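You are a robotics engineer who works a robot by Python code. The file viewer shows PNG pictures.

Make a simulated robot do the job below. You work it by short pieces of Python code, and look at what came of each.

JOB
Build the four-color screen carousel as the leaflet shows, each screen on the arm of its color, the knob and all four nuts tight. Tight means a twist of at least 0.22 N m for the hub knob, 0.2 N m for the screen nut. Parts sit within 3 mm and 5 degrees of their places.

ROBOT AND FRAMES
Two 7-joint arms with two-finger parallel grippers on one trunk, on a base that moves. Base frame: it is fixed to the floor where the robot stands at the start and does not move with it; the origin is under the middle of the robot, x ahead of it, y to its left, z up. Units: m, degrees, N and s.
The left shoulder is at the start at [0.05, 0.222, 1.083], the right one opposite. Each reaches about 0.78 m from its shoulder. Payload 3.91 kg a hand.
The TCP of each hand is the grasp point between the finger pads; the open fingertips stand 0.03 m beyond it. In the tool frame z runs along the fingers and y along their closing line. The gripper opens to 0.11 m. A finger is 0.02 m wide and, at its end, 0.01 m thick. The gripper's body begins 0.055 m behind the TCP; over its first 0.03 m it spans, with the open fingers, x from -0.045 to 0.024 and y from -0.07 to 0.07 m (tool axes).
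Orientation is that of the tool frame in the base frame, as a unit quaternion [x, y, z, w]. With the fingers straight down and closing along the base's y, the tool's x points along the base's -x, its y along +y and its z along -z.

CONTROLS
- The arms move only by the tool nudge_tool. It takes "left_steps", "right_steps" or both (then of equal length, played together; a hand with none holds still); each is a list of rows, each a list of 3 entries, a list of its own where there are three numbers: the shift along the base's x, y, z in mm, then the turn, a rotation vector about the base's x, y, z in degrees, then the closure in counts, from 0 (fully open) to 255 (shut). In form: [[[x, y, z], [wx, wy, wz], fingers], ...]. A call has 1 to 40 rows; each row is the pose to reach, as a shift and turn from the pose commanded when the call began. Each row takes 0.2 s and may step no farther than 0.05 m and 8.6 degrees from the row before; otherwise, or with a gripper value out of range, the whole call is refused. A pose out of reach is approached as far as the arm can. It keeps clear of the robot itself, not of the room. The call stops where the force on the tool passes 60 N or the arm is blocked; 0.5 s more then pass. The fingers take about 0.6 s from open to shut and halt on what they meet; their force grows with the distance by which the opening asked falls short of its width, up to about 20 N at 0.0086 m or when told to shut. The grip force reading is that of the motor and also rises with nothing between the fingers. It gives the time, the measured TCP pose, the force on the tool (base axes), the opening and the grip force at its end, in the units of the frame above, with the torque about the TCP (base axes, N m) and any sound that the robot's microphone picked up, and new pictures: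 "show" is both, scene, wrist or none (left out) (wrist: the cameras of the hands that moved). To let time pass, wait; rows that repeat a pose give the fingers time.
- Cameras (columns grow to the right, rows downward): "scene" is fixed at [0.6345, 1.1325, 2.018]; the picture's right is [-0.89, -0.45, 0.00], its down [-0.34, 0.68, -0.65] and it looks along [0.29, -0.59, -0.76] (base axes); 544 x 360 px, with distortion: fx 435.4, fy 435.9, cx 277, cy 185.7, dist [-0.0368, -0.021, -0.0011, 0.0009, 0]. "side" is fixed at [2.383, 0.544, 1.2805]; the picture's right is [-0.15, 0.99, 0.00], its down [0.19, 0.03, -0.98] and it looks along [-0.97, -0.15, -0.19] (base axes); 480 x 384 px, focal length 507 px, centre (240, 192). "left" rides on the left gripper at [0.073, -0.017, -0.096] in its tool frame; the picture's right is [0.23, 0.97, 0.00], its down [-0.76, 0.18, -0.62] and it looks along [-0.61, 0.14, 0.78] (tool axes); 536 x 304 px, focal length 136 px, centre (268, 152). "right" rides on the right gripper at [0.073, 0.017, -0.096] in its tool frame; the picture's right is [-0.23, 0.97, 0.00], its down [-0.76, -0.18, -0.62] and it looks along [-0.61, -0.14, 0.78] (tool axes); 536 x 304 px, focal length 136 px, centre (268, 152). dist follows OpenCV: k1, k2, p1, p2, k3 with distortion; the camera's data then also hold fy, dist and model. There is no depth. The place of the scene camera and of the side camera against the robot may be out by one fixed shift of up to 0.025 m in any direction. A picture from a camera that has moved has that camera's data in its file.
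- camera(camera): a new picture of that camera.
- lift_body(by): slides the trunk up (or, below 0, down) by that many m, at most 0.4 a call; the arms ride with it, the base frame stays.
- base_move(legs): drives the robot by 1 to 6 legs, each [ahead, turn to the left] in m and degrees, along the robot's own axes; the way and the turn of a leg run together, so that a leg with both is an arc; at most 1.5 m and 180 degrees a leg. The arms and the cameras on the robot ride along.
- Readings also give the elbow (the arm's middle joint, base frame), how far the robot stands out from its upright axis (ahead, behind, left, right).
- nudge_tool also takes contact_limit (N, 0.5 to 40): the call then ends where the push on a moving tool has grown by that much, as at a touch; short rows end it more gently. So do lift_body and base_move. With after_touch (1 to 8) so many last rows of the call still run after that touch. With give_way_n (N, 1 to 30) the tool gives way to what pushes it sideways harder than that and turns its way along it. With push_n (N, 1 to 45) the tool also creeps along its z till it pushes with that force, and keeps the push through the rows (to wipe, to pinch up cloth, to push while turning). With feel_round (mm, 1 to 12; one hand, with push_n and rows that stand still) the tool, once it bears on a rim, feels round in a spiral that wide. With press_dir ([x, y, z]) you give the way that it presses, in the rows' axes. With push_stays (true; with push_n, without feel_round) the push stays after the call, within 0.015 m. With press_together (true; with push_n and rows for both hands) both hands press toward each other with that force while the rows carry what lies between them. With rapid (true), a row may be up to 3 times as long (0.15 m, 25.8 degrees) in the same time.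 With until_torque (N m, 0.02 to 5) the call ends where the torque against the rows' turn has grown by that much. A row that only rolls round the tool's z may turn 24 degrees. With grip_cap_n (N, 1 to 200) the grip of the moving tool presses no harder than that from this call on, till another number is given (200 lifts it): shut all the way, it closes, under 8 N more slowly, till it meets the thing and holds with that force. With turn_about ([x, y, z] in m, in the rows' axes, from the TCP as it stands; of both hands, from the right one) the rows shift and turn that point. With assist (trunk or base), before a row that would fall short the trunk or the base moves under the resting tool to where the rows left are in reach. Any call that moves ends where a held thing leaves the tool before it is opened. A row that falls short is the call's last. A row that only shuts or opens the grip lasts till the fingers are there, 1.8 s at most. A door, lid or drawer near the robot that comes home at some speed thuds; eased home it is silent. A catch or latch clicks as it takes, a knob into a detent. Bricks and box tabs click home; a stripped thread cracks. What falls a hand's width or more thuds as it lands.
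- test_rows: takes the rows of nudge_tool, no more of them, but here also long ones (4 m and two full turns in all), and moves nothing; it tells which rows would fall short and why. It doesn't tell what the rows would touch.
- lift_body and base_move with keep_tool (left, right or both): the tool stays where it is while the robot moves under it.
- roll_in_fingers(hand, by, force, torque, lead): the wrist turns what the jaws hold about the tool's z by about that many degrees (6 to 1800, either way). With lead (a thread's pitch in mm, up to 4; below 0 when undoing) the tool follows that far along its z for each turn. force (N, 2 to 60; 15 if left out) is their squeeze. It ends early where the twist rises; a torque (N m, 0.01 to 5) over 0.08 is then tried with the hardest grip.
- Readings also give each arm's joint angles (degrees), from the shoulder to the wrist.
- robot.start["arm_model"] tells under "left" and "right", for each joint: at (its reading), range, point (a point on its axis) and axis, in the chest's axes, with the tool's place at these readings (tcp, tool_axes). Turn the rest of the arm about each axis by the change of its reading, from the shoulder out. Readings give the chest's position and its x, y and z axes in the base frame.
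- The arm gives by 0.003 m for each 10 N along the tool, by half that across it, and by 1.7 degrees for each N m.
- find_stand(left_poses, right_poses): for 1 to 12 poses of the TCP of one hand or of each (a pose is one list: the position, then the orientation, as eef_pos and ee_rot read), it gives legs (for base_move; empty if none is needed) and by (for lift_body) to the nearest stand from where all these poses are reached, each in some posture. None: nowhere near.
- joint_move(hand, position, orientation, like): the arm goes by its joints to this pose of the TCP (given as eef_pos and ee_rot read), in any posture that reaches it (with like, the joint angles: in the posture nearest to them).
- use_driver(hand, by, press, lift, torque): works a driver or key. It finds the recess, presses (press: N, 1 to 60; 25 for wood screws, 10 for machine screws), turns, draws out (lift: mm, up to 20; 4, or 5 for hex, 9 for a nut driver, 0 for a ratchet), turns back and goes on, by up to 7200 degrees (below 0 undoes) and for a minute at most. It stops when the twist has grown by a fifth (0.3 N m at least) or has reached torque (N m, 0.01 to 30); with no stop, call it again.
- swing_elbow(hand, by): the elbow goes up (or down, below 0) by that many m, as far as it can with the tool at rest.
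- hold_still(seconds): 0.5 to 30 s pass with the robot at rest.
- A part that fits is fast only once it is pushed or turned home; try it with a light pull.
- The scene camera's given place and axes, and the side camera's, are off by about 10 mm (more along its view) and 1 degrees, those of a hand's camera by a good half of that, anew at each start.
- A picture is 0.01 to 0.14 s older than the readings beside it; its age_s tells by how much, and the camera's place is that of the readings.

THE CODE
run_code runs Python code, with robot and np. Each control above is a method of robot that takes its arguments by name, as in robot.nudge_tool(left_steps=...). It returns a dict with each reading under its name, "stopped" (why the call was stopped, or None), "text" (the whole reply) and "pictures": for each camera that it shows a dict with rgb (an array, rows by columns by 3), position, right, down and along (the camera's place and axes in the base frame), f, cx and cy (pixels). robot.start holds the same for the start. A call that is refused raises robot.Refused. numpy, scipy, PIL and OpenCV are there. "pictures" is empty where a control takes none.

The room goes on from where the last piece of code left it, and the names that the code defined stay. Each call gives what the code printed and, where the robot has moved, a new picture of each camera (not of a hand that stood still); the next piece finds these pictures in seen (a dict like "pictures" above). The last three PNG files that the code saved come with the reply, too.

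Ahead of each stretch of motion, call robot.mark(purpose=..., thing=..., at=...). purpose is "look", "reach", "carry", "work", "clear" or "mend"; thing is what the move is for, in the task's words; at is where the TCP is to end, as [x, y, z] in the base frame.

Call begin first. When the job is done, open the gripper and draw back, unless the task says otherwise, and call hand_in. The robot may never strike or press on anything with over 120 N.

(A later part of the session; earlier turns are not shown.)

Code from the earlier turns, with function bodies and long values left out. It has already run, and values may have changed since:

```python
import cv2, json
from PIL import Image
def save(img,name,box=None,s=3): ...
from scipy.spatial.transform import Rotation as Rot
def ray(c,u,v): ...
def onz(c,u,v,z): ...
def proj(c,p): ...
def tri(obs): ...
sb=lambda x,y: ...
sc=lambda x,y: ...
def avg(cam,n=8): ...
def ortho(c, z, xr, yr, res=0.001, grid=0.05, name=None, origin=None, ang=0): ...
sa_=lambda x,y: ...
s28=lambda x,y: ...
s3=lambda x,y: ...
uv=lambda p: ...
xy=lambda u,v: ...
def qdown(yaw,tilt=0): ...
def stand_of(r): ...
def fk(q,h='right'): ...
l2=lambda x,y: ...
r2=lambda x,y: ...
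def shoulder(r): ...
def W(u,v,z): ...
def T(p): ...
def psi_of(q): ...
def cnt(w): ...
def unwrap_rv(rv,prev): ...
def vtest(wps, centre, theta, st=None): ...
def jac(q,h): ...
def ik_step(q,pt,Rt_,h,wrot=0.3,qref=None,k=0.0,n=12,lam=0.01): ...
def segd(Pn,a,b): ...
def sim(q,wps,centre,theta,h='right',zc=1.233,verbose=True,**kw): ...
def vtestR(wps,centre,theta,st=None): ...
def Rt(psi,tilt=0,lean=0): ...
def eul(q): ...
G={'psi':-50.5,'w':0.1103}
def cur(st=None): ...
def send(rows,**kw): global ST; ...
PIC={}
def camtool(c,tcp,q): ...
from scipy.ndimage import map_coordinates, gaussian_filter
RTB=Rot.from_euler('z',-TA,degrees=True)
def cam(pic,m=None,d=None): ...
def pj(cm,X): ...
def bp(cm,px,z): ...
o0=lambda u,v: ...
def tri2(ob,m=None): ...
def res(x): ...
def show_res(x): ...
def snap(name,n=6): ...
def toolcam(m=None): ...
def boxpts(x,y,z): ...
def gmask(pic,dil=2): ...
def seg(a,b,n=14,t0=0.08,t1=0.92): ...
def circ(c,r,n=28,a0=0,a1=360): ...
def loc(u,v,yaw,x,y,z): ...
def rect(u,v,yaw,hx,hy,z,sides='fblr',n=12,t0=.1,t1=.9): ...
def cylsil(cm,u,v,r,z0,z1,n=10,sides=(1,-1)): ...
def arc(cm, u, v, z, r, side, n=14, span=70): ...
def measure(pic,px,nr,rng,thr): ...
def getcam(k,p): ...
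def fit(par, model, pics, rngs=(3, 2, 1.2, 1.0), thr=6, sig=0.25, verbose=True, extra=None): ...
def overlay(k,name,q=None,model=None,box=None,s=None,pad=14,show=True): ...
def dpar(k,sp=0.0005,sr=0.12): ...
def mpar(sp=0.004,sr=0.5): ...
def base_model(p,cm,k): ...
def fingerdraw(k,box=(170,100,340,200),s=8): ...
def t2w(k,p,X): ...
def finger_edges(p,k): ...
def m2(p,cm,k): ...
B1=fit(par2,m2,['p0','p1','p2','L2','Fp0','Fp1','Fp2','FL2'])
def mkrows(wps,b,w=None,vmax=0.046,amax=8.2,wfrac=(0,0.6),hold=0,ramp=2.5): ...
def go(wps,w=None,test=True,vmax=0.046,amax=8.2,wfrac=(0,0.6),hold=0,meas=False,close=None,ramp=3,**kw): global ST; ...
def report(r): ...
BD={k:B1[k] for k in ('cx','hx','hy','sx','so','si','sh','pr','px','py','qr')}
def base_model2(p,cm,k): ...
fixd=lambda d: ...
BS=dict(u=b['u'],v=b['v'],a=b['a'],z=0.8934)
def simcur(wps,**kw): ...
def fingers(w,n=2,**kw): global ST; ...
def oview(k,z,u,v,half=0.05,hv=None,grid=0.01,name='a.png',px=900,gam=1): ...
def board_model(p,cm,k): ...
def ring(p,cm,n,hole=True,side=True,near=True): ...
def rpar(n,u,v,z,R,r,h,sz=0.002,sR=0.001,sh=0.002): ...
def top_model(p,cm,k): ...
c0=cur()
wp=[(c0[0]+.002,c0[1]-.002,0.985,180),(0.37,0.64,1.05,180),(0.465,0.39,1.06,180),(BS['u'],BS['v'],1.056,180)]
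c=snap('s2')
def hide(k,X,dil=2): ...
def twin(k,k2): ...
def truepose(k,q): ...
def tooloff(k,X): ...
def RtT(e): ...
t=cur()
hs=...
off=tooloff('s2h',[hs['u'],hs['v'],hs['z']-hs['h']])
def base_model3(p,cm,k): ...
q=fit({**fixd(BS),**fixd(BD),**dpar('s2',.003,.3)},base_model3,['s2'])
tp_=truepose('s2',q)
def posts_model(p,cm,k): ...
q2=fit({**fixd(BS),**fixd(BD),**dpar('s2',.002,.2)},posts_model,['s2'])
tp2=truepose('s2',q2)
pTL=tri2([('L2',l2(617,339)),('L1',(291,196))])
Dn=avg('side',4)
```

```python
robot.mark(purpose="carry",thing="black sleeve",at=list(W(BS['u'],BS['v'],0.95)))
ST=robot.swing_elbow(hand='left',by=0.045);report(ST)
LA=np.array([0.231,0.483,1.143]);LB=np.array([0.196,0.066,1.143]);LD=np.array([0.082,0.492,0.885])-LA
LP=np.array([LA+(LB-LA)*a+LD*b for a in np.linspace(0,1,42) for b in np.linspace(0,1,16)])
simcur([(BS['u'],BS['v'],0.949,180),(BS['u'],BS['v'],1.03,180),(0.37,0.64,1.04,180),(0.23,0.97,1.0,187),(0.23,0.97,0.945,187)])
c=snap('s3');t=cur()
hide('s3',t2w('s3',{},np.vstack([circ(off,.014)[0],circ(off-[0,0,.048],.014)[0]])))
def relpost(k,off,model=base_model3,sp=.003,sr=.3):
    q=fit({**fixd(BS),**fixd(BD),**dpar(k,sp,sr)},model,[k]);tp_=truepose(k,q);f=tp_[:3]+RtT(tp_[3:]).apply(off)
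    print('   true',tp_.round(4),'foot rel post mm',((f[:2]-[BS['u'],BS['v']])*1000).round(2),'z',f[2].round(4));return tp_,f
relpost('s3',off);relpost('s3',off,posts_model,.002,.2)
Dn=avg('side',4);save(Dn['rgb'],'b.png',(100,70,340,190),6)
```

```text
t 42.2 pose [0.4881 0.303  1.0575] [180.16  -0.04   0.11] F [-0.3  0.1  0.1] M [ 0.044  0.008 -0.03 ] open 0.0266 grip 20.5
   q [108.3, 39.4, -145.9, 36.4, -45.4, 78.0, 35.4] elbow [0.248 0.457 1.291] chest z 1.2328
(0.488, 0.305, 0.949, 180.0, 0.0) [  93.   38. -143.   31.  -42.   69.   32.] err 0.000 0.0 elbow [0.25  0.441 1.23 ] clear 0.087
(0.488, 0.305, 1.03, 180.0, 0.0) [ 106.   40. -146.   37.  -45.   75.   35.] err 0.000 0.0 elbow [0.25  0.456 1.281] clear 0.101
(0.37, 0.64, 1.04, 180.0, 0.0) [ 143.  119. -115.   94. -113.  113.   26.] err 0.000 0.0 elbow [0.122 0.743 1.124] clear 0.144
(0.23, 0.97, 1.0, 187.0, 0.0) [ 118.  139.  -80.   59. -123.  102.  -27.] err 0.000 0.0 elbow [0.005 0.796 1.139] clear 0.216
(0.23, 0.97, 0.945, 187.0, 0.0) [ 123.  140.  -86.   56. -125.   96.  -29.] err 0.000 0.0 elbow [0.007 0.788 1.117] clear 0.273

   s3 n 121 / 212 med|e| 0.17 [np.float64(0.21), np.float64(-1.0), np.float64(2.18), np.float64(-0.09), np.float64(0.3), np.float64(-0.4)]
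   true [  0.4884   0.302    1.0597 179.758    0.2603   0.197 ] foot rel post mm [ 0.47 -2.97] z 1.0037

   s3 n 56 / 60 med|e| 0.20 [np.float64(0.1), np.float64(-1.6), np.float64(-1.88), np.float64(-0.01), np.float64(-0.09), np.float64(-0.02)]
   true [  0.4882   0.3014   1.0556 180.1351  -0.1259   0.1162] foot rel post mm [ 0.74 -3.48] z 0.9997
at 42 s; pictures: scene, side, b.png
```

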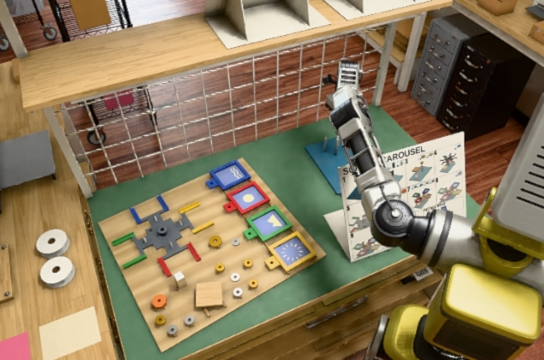

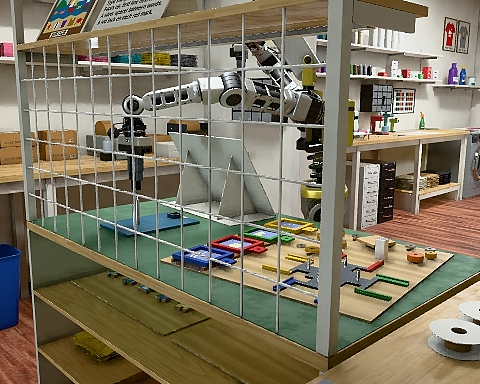

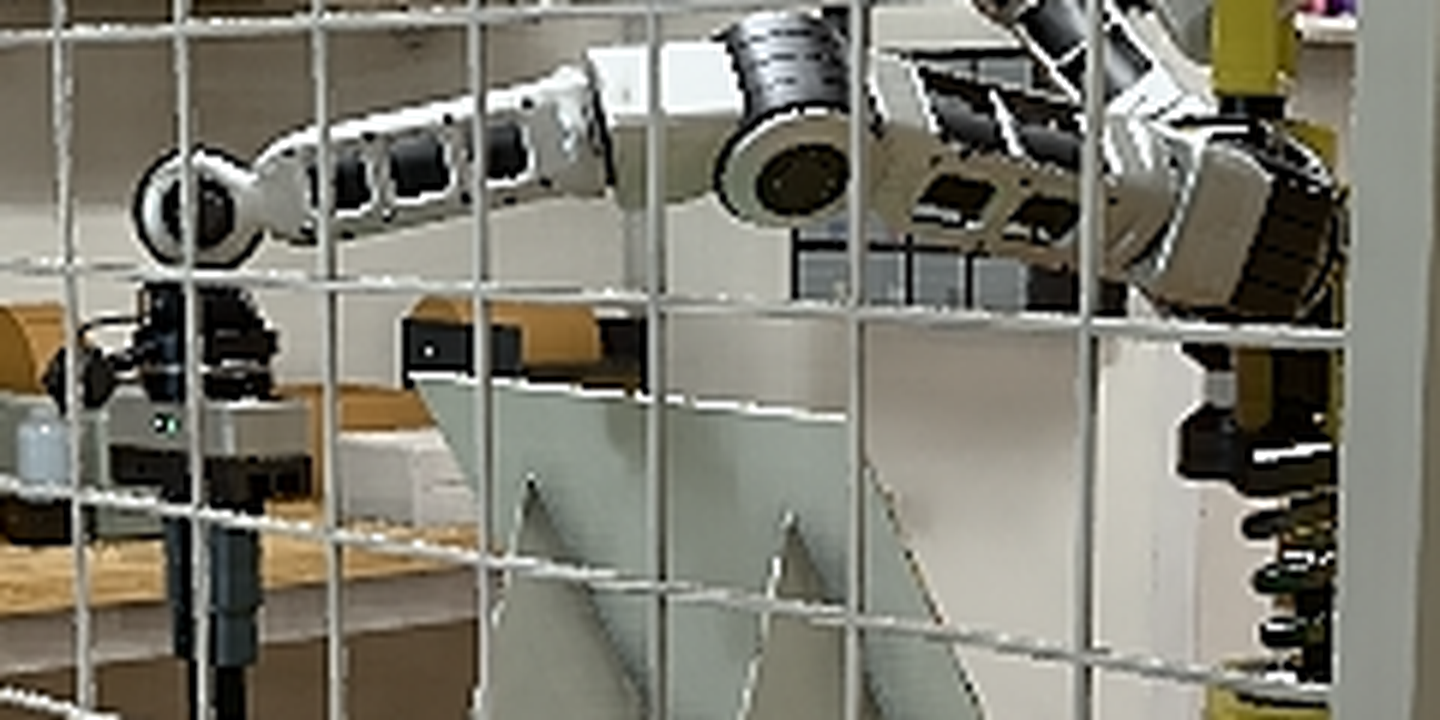

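```python
t=cur();u_,v_=t[0]-0.0005,t[1]+0.0032
r=go([(u_,v_,1.047,180),(u_,v_,0.947,180)],vmax=0.006,meas=True,contact_limit=7,ramp=1.5)
c=snap('s4');save(c['rgb'],'a.png',(130,20,400,200),5)
```

```text
t 47.6 pose [0.488  0.3064 0.9507] [180.05  -0.18  -0.18] F [ 0.4 -0.1  0.4] M [-0.042 -0.044  0.   ] open 0.0266 grip 20.2
   q [88.5, 41.8, -120.4, 31.8, -63.3, 73.0, 36.7] elbow [0.253 0.458 1.216] chest z 1.2326
   > stopped in row 20 (left hand): the force on the tool changed by as much as was asked; the commanded pose now lies on the row's line, as far along as the tool got
   err mm [0.4 0.2 3.7] rows 20
at 48 s; pictures: scene, left, side, a.png
```

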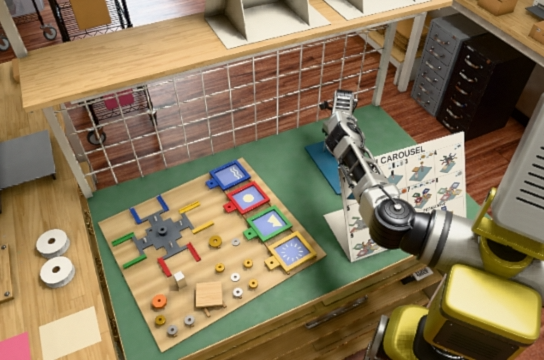

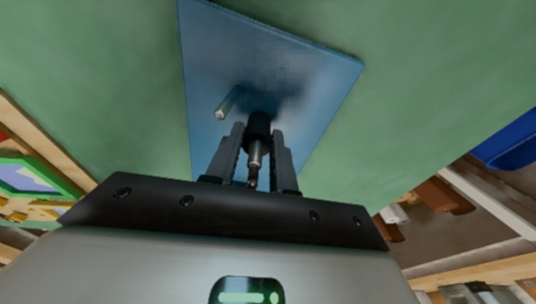

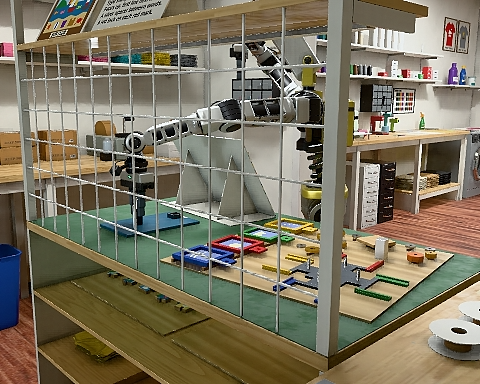

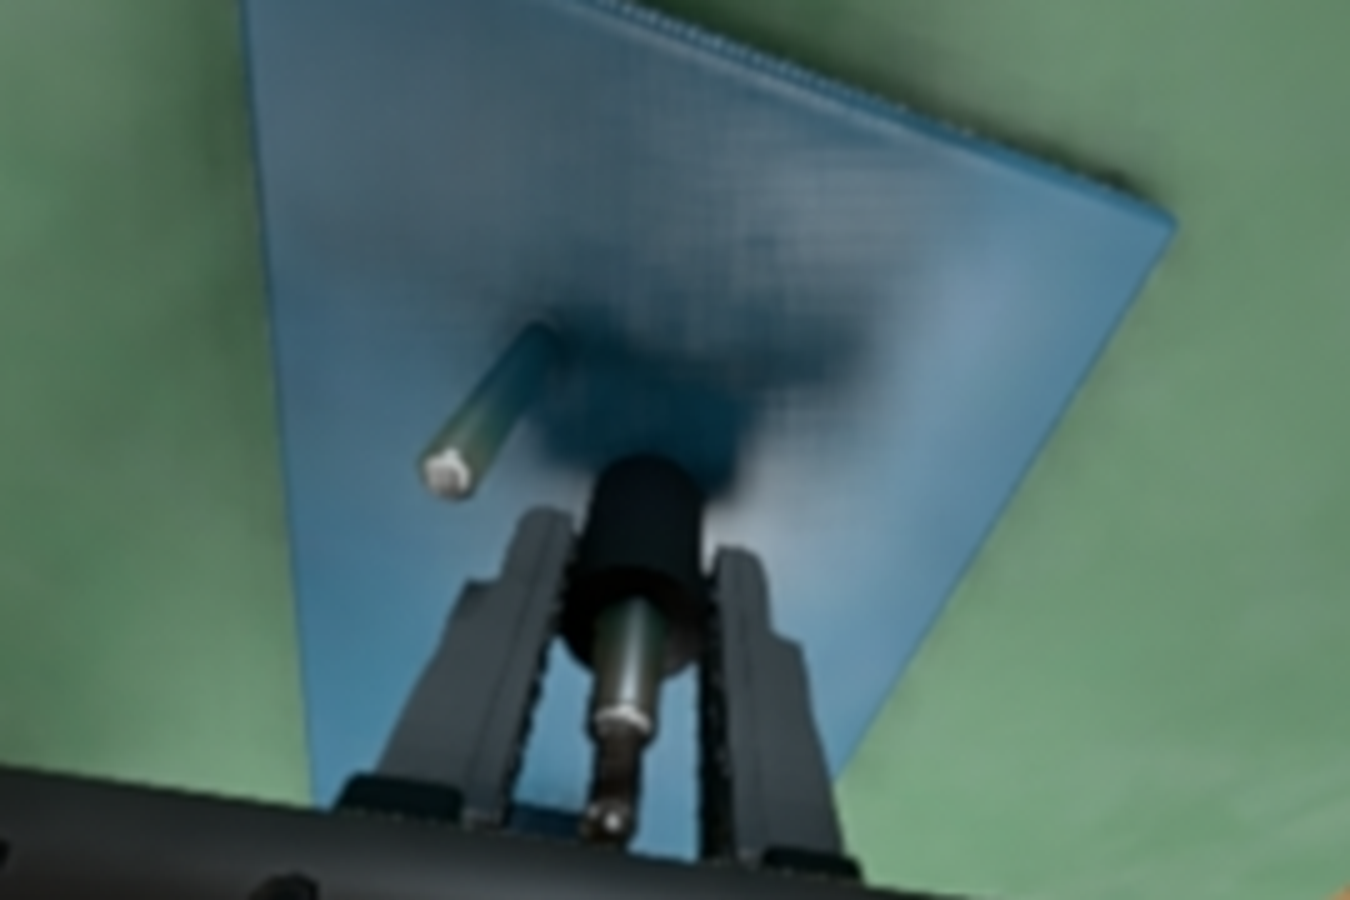

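```python
def sq_model(p,cm,k,n=''):
    u,v,a,z,s_,h=[p[n+x] for x in('u','v','a','z','s','h')]
    E=rect(u,v,a,s_,s_,z,n=8,t0=.15,t1=.85);rel=loc(0,0,-a,cm[0][0]-u,cm[0][1]-v,0)
    vis=''.join(x for x,ok in zip('fblr',(rel[0]<-s_-.01,rel[0]>s_+.01,rel[1]>s_+.01,rel[1]<-s_-.01)) if ok) if n+'vis' not in PIC[k] else PIC[k][n+'vis'];PIC[k][n+'vis']=vis
    if vis and h>0: E+=rect(u,v,a,s_,s_,z-h,vis,n=8,t0=.15,t1=.85)
    return E
wpf=fit(dict(u=(.229,.004),v=(.976,.004),a=(7,4),z=(.937,.004),s=(.012,.001),h=(.05,.004),**dpar('s0',.002,.3)),sq_model,['s0','s1'],rngs=(4,3,2,1.2),extra=lambda q:np.array([(q['z']-q['h']-0.8878)/0.0005]));overlay('s1','b.png')
t=cur();POST=t[:2]+RtT(t[3:]).apply(off)[:2];print('post',POST)
robot.mark(purpose="clear",thing="black sleeve",at=list(W(t[0],t[1],1.03)))
fingers(0.04)
ps=180+wpf['a']
wp=[(t[0],t[1],1.0,180),(t[0]-.008,t[1]+.02,1.032,180),(0.37,0.64,1.035,183),(0.255,0.93,1.005,ps),(wpf['u'],wpf['v'],0.985,ps)]
robot.mark(purpose="reach",thing="square post",at=list(W(wpf['u'],wpf['v'],0.985)))
r=go(wp,ramp=4,w=0.042)
c=snap('w0');save(c['rgb'],'a.png',(100,0,400,200),5);print(camtool(c,c['tcp'],c['q']))
```

```text
u=0.2268(0.0004)  v=0.9759(0.0002)  a=9.4381(0.4834)  z=0.9344(0.0005)  s=0.0119(0.0001)  h=0.0466(0.0004)
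   s0 n 41 / 48 med|e| 0.14 [np.float64(0.93), np.float64(2.12), np.float64(-1.4), np.float64(0.07), np.float64(0.15), np.float64(-0.13)]
   s1 n 35 / 48 med|e| 0.24 
post [0.4888 0.3069]
t 48.1 pose [0.4869 0.3064 0.9491] [180.05  -0.07  -0.15] F [0.1 0.2 0.3] M [ 0.012  0.034 -0.01 ] open 0.0399 grip 0.0
   q [88.8, 42.2, -120.5, 32.7, -63.5, 72.8, 37.1] elbow [0.255 0.455 1.215] chest z 1.2327
   > left_mean force: [0.43, -0.2, 0.36]
t 52.4 pose [0.2254 0.976  0.9854] [189.01   0.08   0.14] F [-0.2 -0.6  1.4] M [ 0.001 -0.05  -0.03 ] open 0.0417 grip 0.0
   q [102.5, 139.3, -93.0, 57.4, -100.5, 89.4, -22.1] elbow [-0.009  0.811  1.184] chest z 1.2294
   err mm [-1.4  0.1  0.4] rows 20
(array([ 0.0754, -0.0156, -0.0959]), array([-32.6612, -25.6586,  73.5873]))
at 52 s; pictures: scene, left, side, b.png, a.png
```

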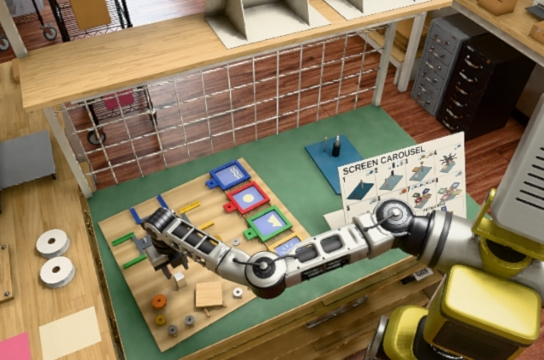

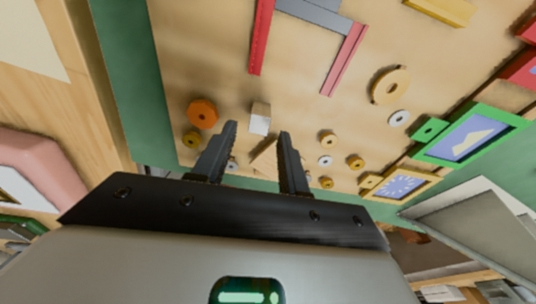

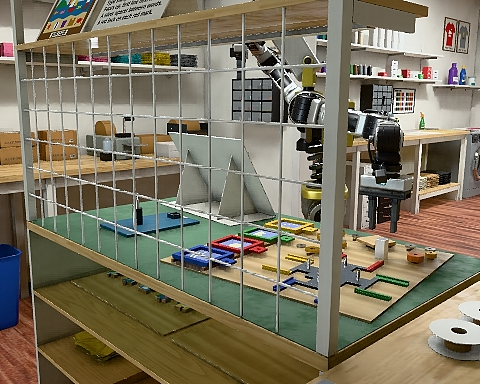

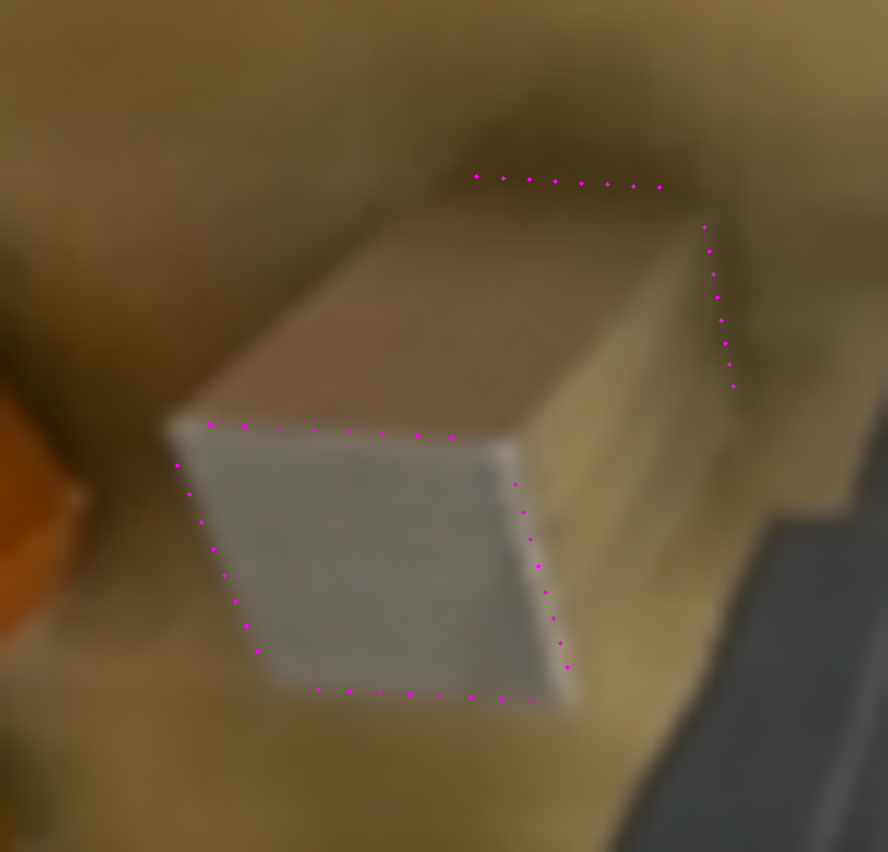

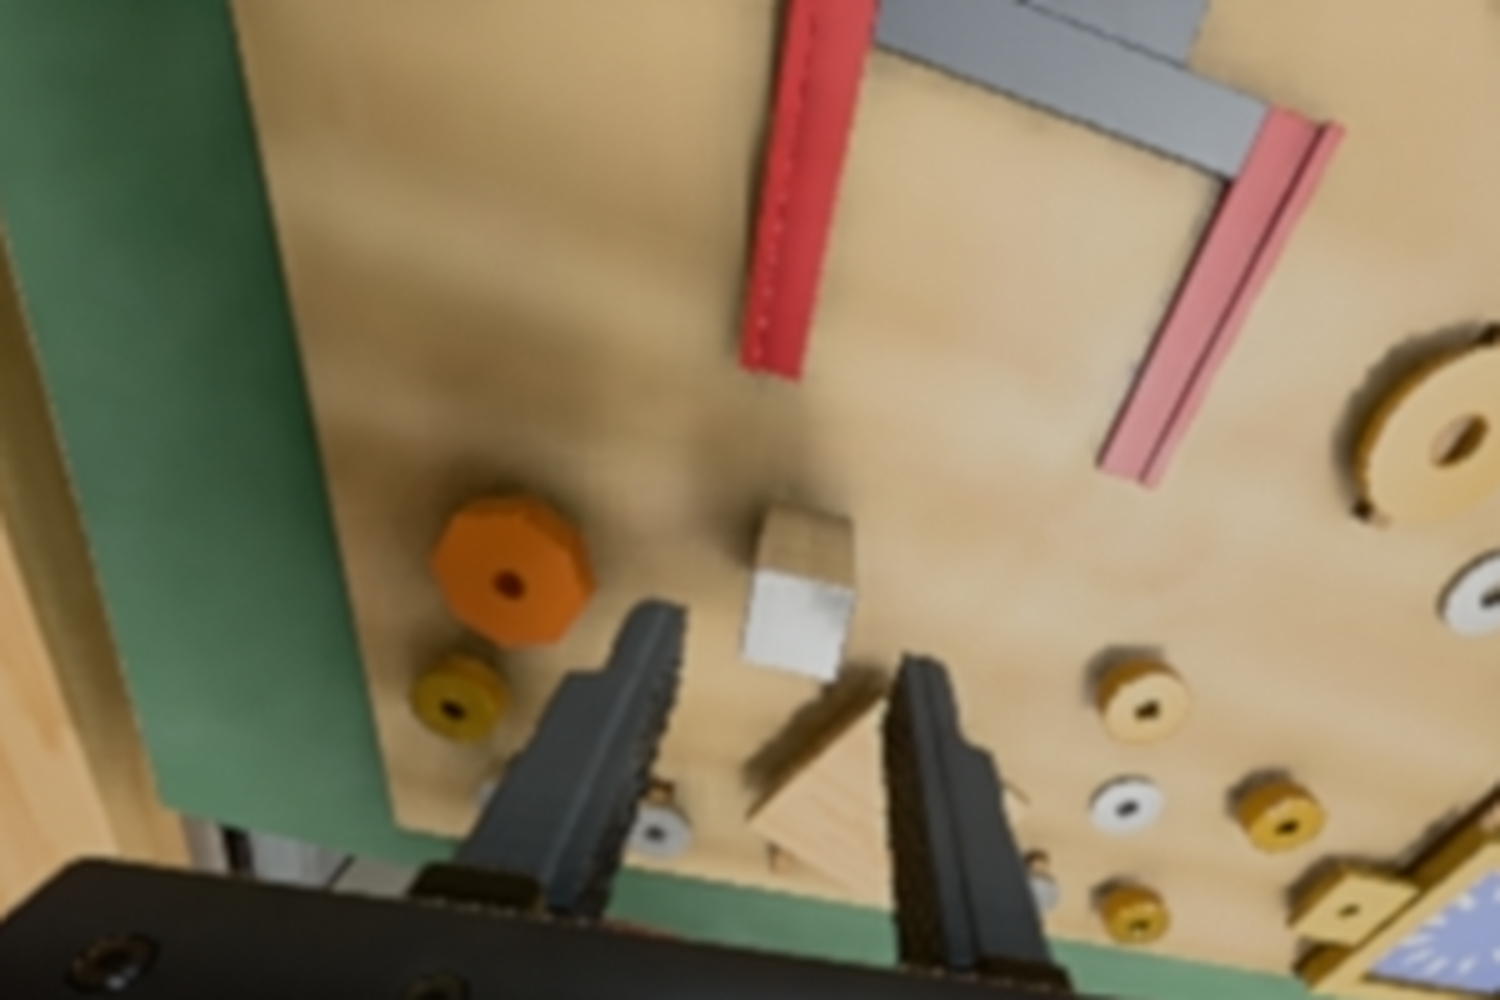

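```python
wpf=fit(dict(u=(.2255,.004),v=(.975,.004),a=(9,4),z=(.9344,.001),s=(.012,.0005),h=(.0466,.001)),sq_model,['w0'],rngs=(4,3,2,1.2));overlay('w0','b.png')
ps=180+wpf['a']
robot.mark(purpose="reach",thing="square post",at=list(W(wpf['u'],wpf['v'],0.941)))
r=go([(wpf['u'],wpf['v'],0.968,ps),(wpf['u'],wpf['v'],0.941,ps)],vmax=0.022,meas=True,close=0.0)
G['cmd']=cur()
c=snap('w1');t=cur()
PIC['w1']['sm']=gaussian_filter(c['rgbf'],(.5,.5,0));PIC['w1']['mask']=gmask(c,0)
wh=fit(dict(u=(t[0],.004),v=(t[1],.002),a=(t[3]-180,2),z=(.9344,.001),s=(.012,.0001),h=(.0466,.001)),sq_model,['w1'],rngs=(3,2,1.2));overlay('w1','a.png')
off=tooloff('w1',[wh['u'],wh['v'],wh['z']-wh['h']]);print(off*1000)
```

```text
u=0.2250(0.0005)  v=0.9745(0.0002)  a=8.5644(0.6655)  z=0.9348(0.0009)  s=0.0119(0.0001)  h=0.0479(0.0006)
   w0 n 38 / 40 med|e| 0.19 
t 54.2 pose [0.2254 0.9732 0.9404] [188.68   0.11   0.03] F [0.2 0.6 0. ] M [-0.021 -0.054  0.05 ] open 0.0233 grip 19.7
   q [107.2, 139.4, -99.6, 55.6, -101.7, 84.2, -23.1] elbow [-0.007  0.806  1.166] chest z 1.2294
   > left_mean force: [-0.22, -0.04, -0.01]
   err mm [ 0.4 -1.2 -0.6] rows 6
u=0.2279(0.0006)  v=0.9733(0.0020)  a=8.2192(0.8080)  z=0.9370(0.0007)  s=0.0122(0.0001)  h=0.0469(0.0005)
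   w1 n 20 / 40 med|e| 0.10 
[ 2.6033  0.2469 50.309 ]
at 54 s; pictures: scene, left, side, b.png, a.png
```

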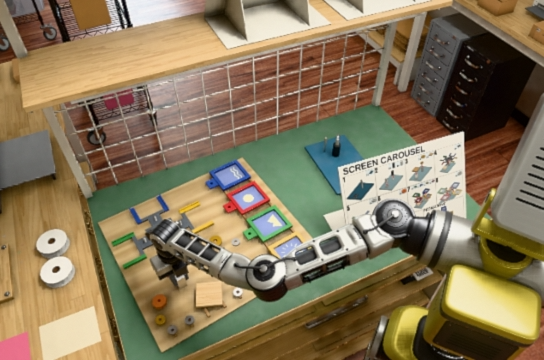

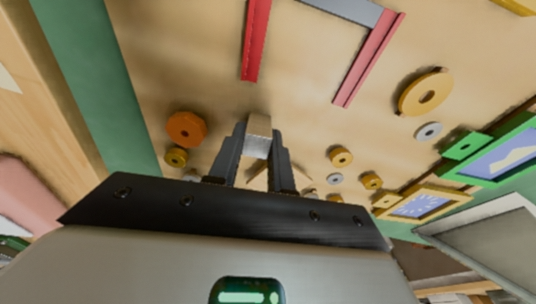

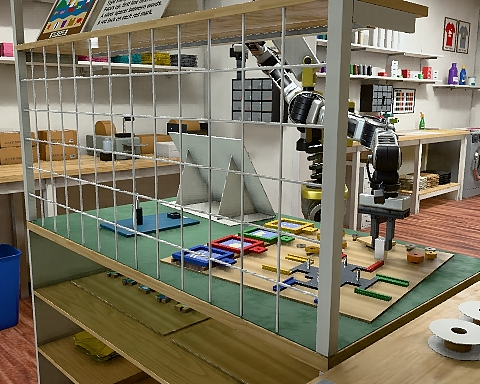

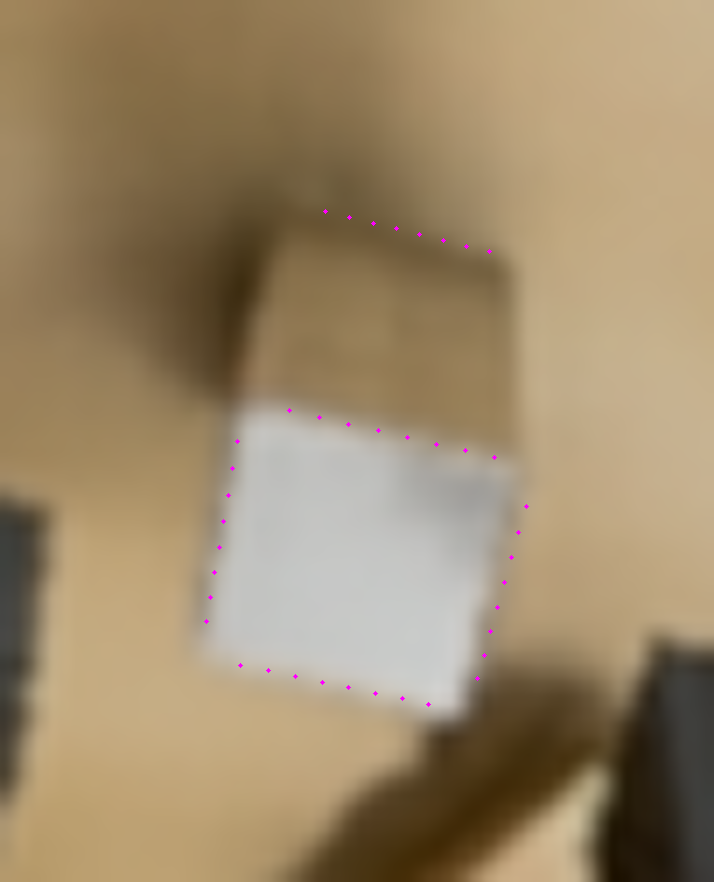

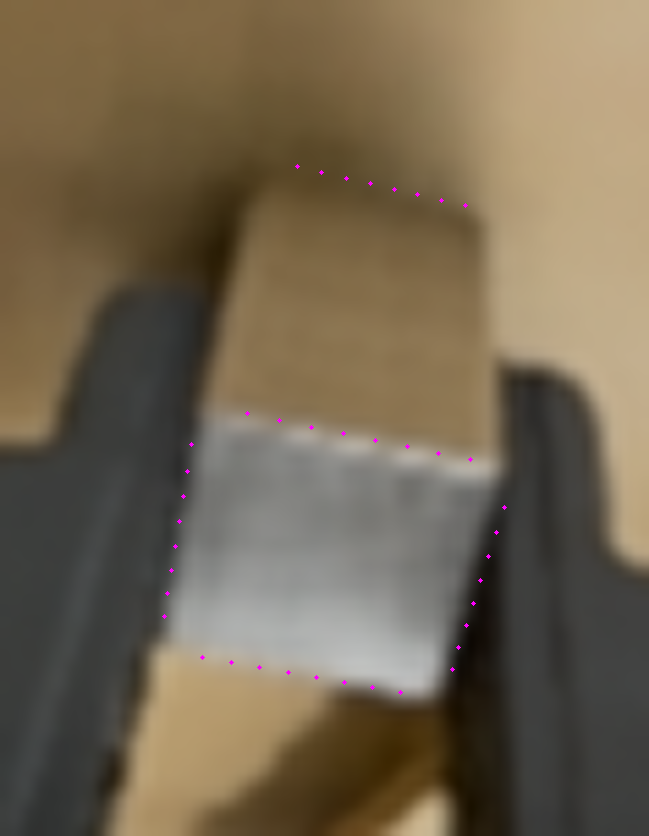

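```python
t=cur();zfoot=t[2]-0.8876
SK=loc(0.4885,0.3062,BS['a'],-0.1343,0,0);ps=180+BS['a']
wp=[(t[0]+.002,t[1]-.002,0.98,t[3]),(0.34,0.66,1.025,183),(0.36,0.40,1.01,ps),(SK[0]-.001,SK[1],0.973,ps)]
robot.mark(purpose="carry",thing="square post",at=list(W(SK[0],SK[1],0.946)))
r=go(wp,ramp=4)
c=snap('w2');save(c['rgb'],'a.png',(190,50,330,190),7);print(camtool(c,c['tcp'],c['q']))
```

```text
t 58.4 pose [0.3525 0.3121 0.9733] [177.26  -0.03  -0.25] F [ 0.2 -1.  -1.5] M [0.008 0.006 0.01 ] open 0.0233 grip 20.1
   q [99.2, 63.9, -115.5, 88.7, -85.6, 73.2, 70.9] elbow [0.258 0.568 1.249] chest z 1.2298
   err mm [-0.8 -0.6  0.3] rows 19
(array([ 0.0744, -0.0171, -0.0954]), array([-32.4926, -25.7443,  73.7236]))
at 58 s; pictures: scene, left, side, a.png
```

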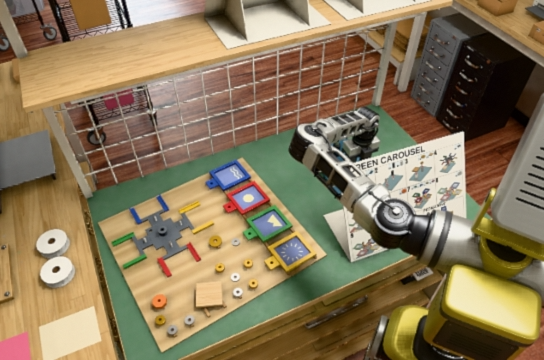

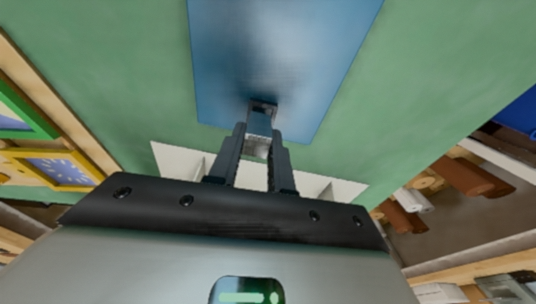

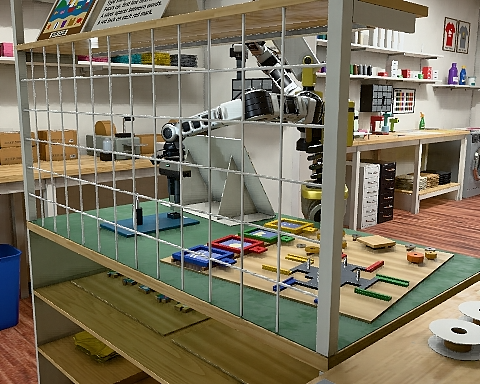

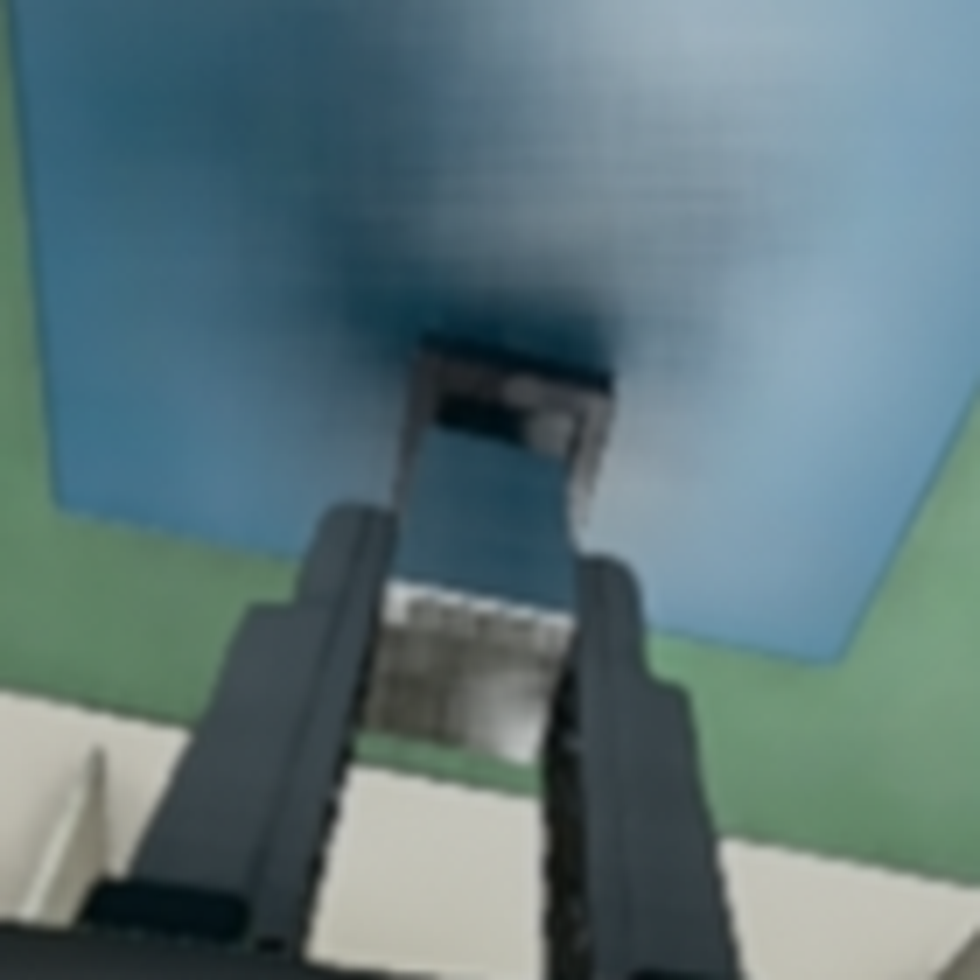

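```python
t=cur();twin('w2','w2h');PIC['w2h']['mask']=gmask(c,0)&False
wh=fit(dict(u=(t[0]+.001,.004),v=(t[1],.002),a=(t[3]-180,1),z=(t[2]-.005,.002),s=(.012,.0002),h=(.048,.002)),sq_model,['w2h'],rngs=(3,2,1.2),extra=lambda q:np.array([(q['z']-q['h']-(t[2]-zfoot))/0.0003]));a=overlay('w2h',None,box=(235,90,295,170),s=11)
off=tooloff('w2h',[wh['u'],wh['v'],wh['z']-wh['h']]);print(off*1000)
hide('w2',t2w('w2',{},boxpts((off[0]-.012,off[0]+.012),(-.012,.012),(off[2],off[2]-.048))),1)
def sock_model(p,cm,k):
    u,v,a,z=p['u'],p['v'],p['a'],p['z'];c=loc(u,v,a,p['cx'],0,z)
    E=rect(c[0],c[1],a,p['hx'],p['hy'],z,'flr',30,.03,.97)
    c=loc(u,v,a,p['sx'],0,z);return E+rect(c[0],c[1],a,p['so'],p['so'],z+p['sh'],'blr',n=12,t0=.12,t1=.88)+rect(c[0],c[1],a,p['si'],p['si'],z+p['sh'],'blr',n=10,t0=.15,t1=.85)+rect(c[0],c[1],a,p['so'],p['so'],z,'b',n=12,t0=.12,t1=.88)
BS2=dict(BS,u=.4885,v=.3062)
q=fit({**fixd(BS2),**fixd(BD),'hy':(BD['hy'],.001),'hx':(BD['hx'],.001),**dpar('w2',.002,.25),'w2d2':(0,.0007)},sock_model,['w2']);b_=overlay('w2',None,box=(235,90,295,170),s=11)
Image.fromarray(np.hstack([a,b_])).save('a.png')
tp_=truepose('w2',q);f=tp_[:3]+RtT(tp_[3:]).apply(off);SK=loc(BS2['u'],BS2['v'],BS2['a'],BD['sx'],0,0);print(tp_,t,(f[:2]-SK[:2])*1000,f[2])
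```

```text
u=0.3541(0.0002)  v=0.3120(0.0001)  a=-3.1378(0.4870)  z=0.9678(0.0003)  s=0.0119(0.0001)  h=0.0473(0.0003)
   w2h n 40 / 40 med|e| 0.20 
[ 1.5607  0.2761 52.8129]
hx=0.1243(0.0002)  hy=0.0823(0.0003)
   w2 n 100 / 168 med|e| 0.10 [np.float64(0.24), np.float64(2.86), np.float64(-0.99), np.float64(-0.93), np.float64(-0.01), np.float64(-0.25)]
[  0.3528   0.315    0.9723 177.0135  -0.0833   0.6714] [  0.3525   0.3121   0.9733 177.2596  -0.0288  -0.2546] [-0.5505  1.311 ] 0.9195020421687964
at 58 s; pictures: a.png
```

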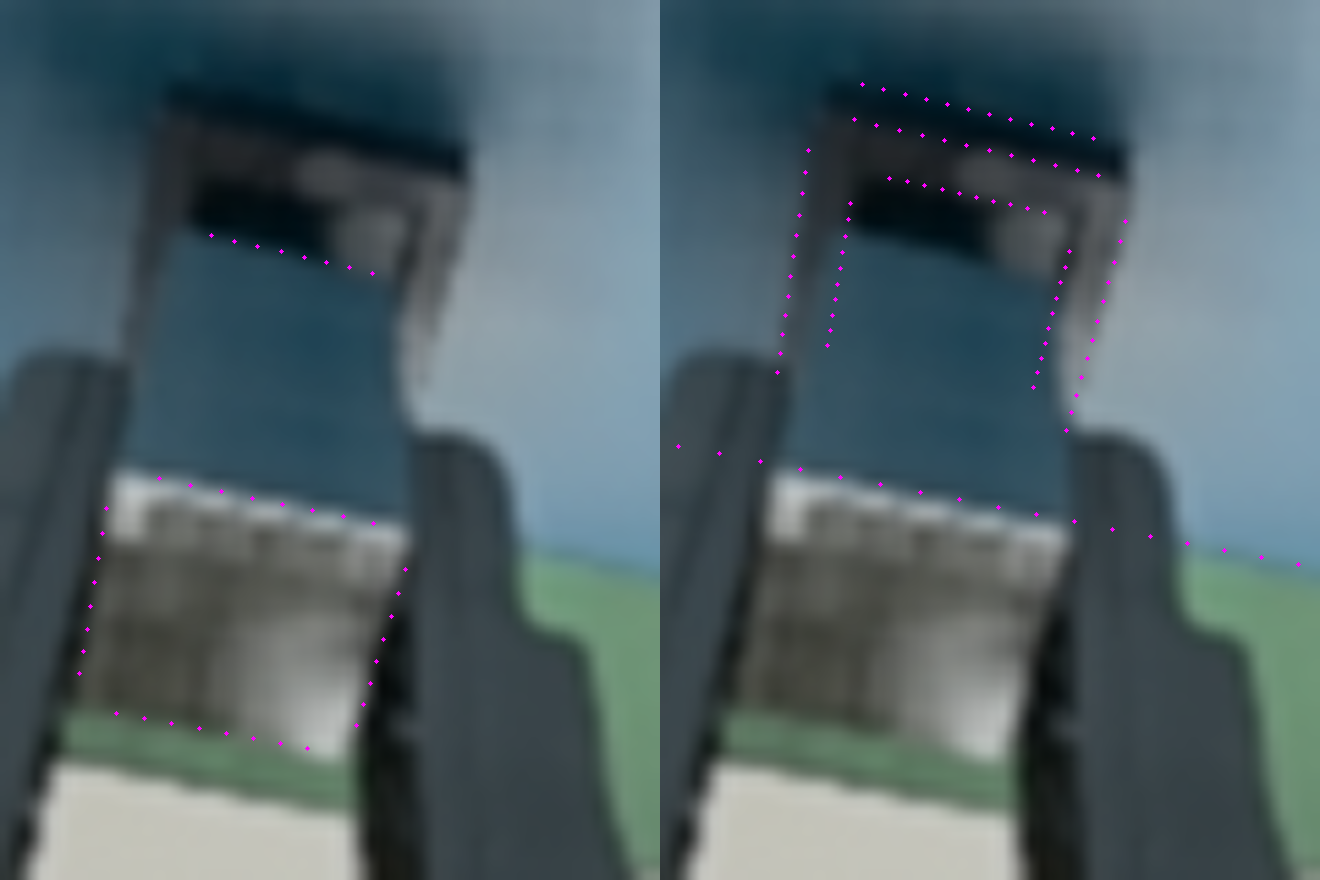

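```python
def sock_only(p,cm,k):
    c=(p['u'],p['v'],p['a']);z=p['z']
    return rect(*c,p['so'],p['so'],z+.0118,'blr',n=14,t0=.3,t1=.92)+rect(*c,p['si'],p['si'],z+.0118,'blr',n=12,t0=.3,t1=.9)+rect(*c,p['so'],p['so'],z,'b',n=12,t0=.12,t1=.88)
so=fit(dict(u=(.3545,.003),v=(.312,.003),a=(-2.8,.3),z=(.8934,.0003),so=(.0177,.0003),si=(.0125,.0003)),sock_only,['w2'],rngs=(2,1.5,1.2,1));overlay('w2','a.png',box=(235,90,295,140),s=16)
print((np.array([wh['u']-so['u'],wh['v']-so['v']]))*1000)
```

```text
u=0.3541(0.0002)  v=0.3108(0.0001)  a=-2.5900(0.2324)  z=0.8934(0.0003)  so=0.0178(0.0001)  si=0.0124(0.0001)
   w2 n 66 / 90 med|e| 0.13 
[0.0274 1.2471]
at 58 s; pictures: a.png
```

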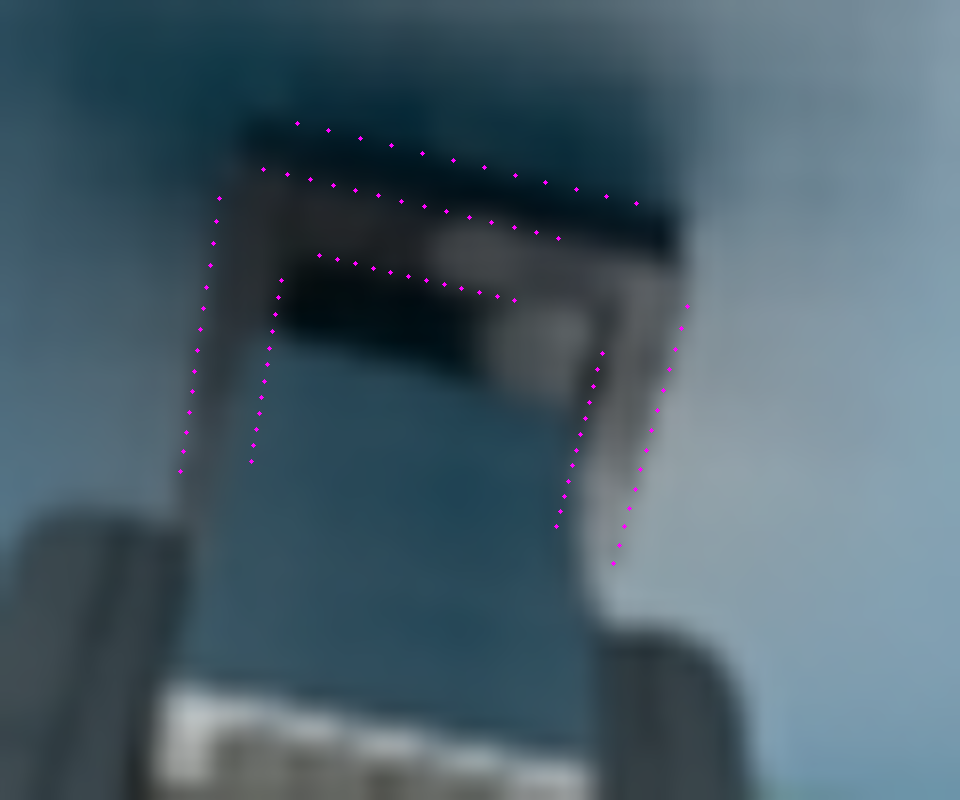

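```python
t=cur();u_,v_=t[0]-0.0001,t[1]-0.0011
r=go([(u_,v_,0.964,177.25),(u_,v_,0.942,177.25)],vmax=0.005,meas=True,contact_limit=8,ramp=1.5)
c=snap('w3');save(c['rgb'],'a.png',(190,50,330,190),7)
```

```text
t 60.7 pose [0.3534 0.311  0.9466] [177.26  -0.22  -0.08] F [-0.5  0.3  0.1] M [-0.046 -0.023 -0.01 ] open 0.0233 grip 20.3
   q [95.6, 62.9, -115.7, 87.1, -86.4, 69.5, 70.6] elbow [0.257 0.565 1.238] chest z 1.2298
   > stopped in row 7 (left hand): the force on the tool changed by as much as was asked; the commanded pose now lies on the row's line, as far along as the tool got
   err mm [ 1.  -0.   4.6] rows 7
at 61 s; pictures: scene, left, side, a.png
```

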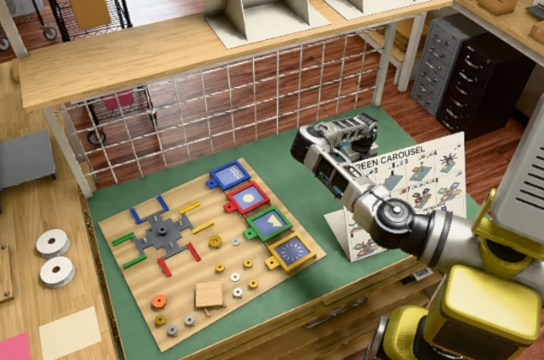

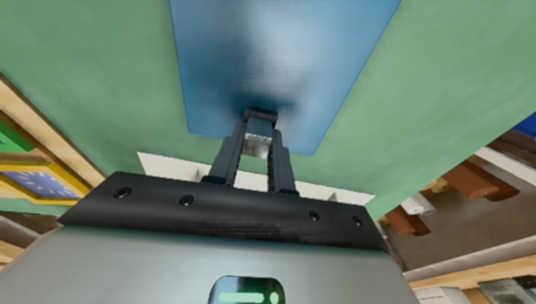

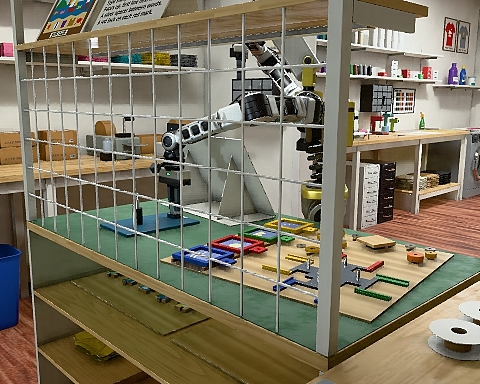

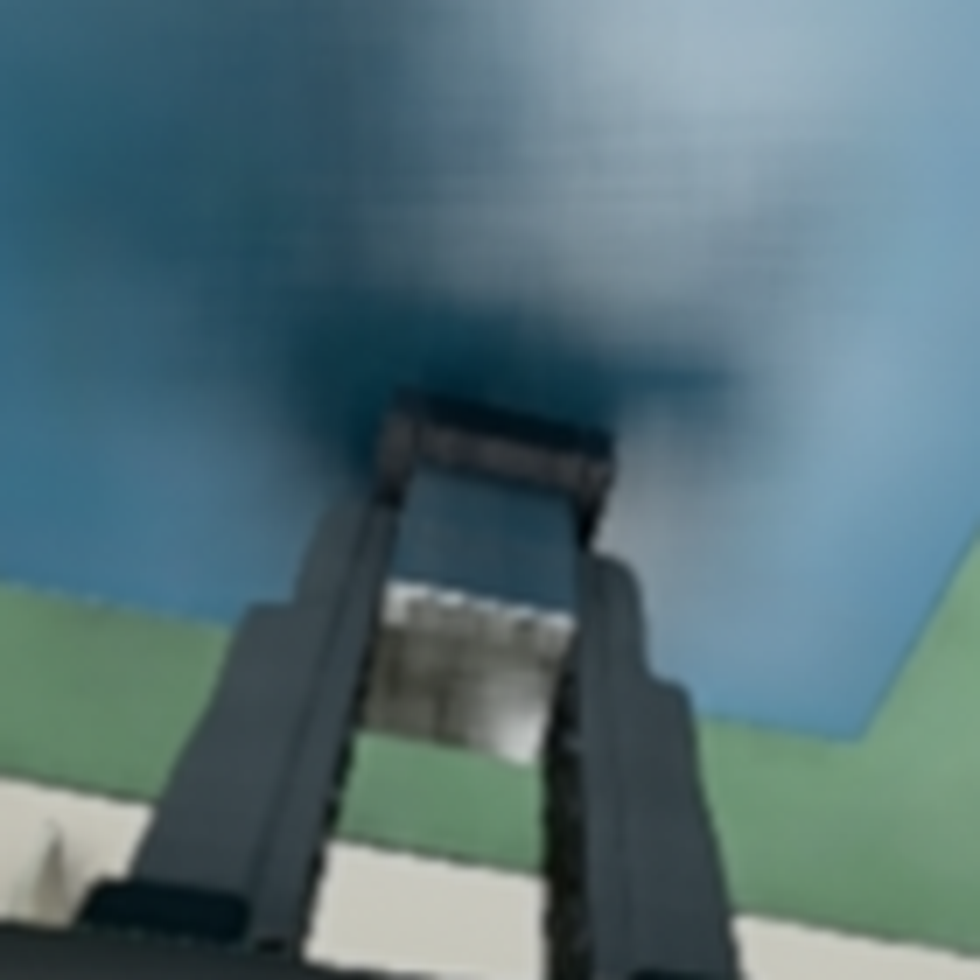

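```python
PICS0=['s0','s1','w0','w1']
DP={**dpar('s0',.002,.3),**dpar('w0',.002,.3),**dpar('w1',.0007,.15)}
def kit_model(p,cm,k):
    E=ring(p,cm,'B',side=False)+ring(p,cm,'H',side=False)+ring(p,cm,'A',side=False)
    for n in('N2','N3','N4'): E+=ring(p,cm,n,hole=False,side=False)
    return E
par=dict(**rpar('B',.317,.835,.899,.021,.0063,.004,sz=.004,sh=0),**rpar('H',.293,.778,.891,.0135,.004,.003,sh=0),**rpar('A',.180,.825,.891,.0135,.0035,.003,sh=0),
 **rpar('N2',.2225,.856,.899,.013,.003,.01,sh=0),**rpar('N3',.201,.7745,.899,.013,.003,.01,sh=0),**rpar('N4',.133,.788,.899,.013,.003,.01,sh=0),**DP)
for n in('N2','N3','N4'): par[n+'r']=(.003,0)
KF=fit(par,kit_model,PICS0,rngs=(4,3,2,1.2,1))
overlay('w1','a.png');overlay('s1','b.png')
```

```text
Bu=0.3183(0.0001)  Bv=0.8371(0.0005)  Bz=0.8983(0.0008)  BR=0.0201(0.0001)  Br=0.0061(0.0000)  Hu=0.2934(0.0001)  Hv=0.7808(0.0008)  Hz=0.8903(0.0008)  HR=0.0131(0.0001)  Hr=0.0038(0.0001)  Au=0.1802(0.0006)  Av=0.8280(0.0005)  Az=0.8901(0.0007)  AR=0.0129(0.0001)  Ar=0.0035(0.0001)  N2u=0.2236(0.0004)  N2v=0.8571(0.0004)  N2z=0.9004(0.0007)  N2R=0.0138(0.0001)  N3u=0.2017(0.0006)  N3v=0.7771(0.0008)  N3z=0.9003(0.0007)  N3R=0.0133(0.0001)  N4u=0.1347(0.0011)  N4v=0.7911(0.0010)  N4z=0.9002(0.0010)  N4R=0.0132(0.0002)
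   s0 n 136 / 198 med|e| 0.13 [np.float64(1.01), np.float64(0.36), np.float64(-0.59), np.float64(0.43), np.float64(0.03), np.float64(0.05)]
   s1 n 161 / 198 med|e| 0.13 
   w0 n 187 / 198 med|e| 0.11 [np.float64(2.32), np.float64(0.27), np.float64(0.04), np.float64(0.07), np.float64(-0.08), np.float64(0.15)]
   w1 n 174 / 198 med|e| 0.10 [np.float64(0.68), np.float64(1.71), np.float64(-0.43), np.float64(0.04), np.float64(-0.17), np.float64(0.07)]
at 61 s; pictures: a.png, b.png
```

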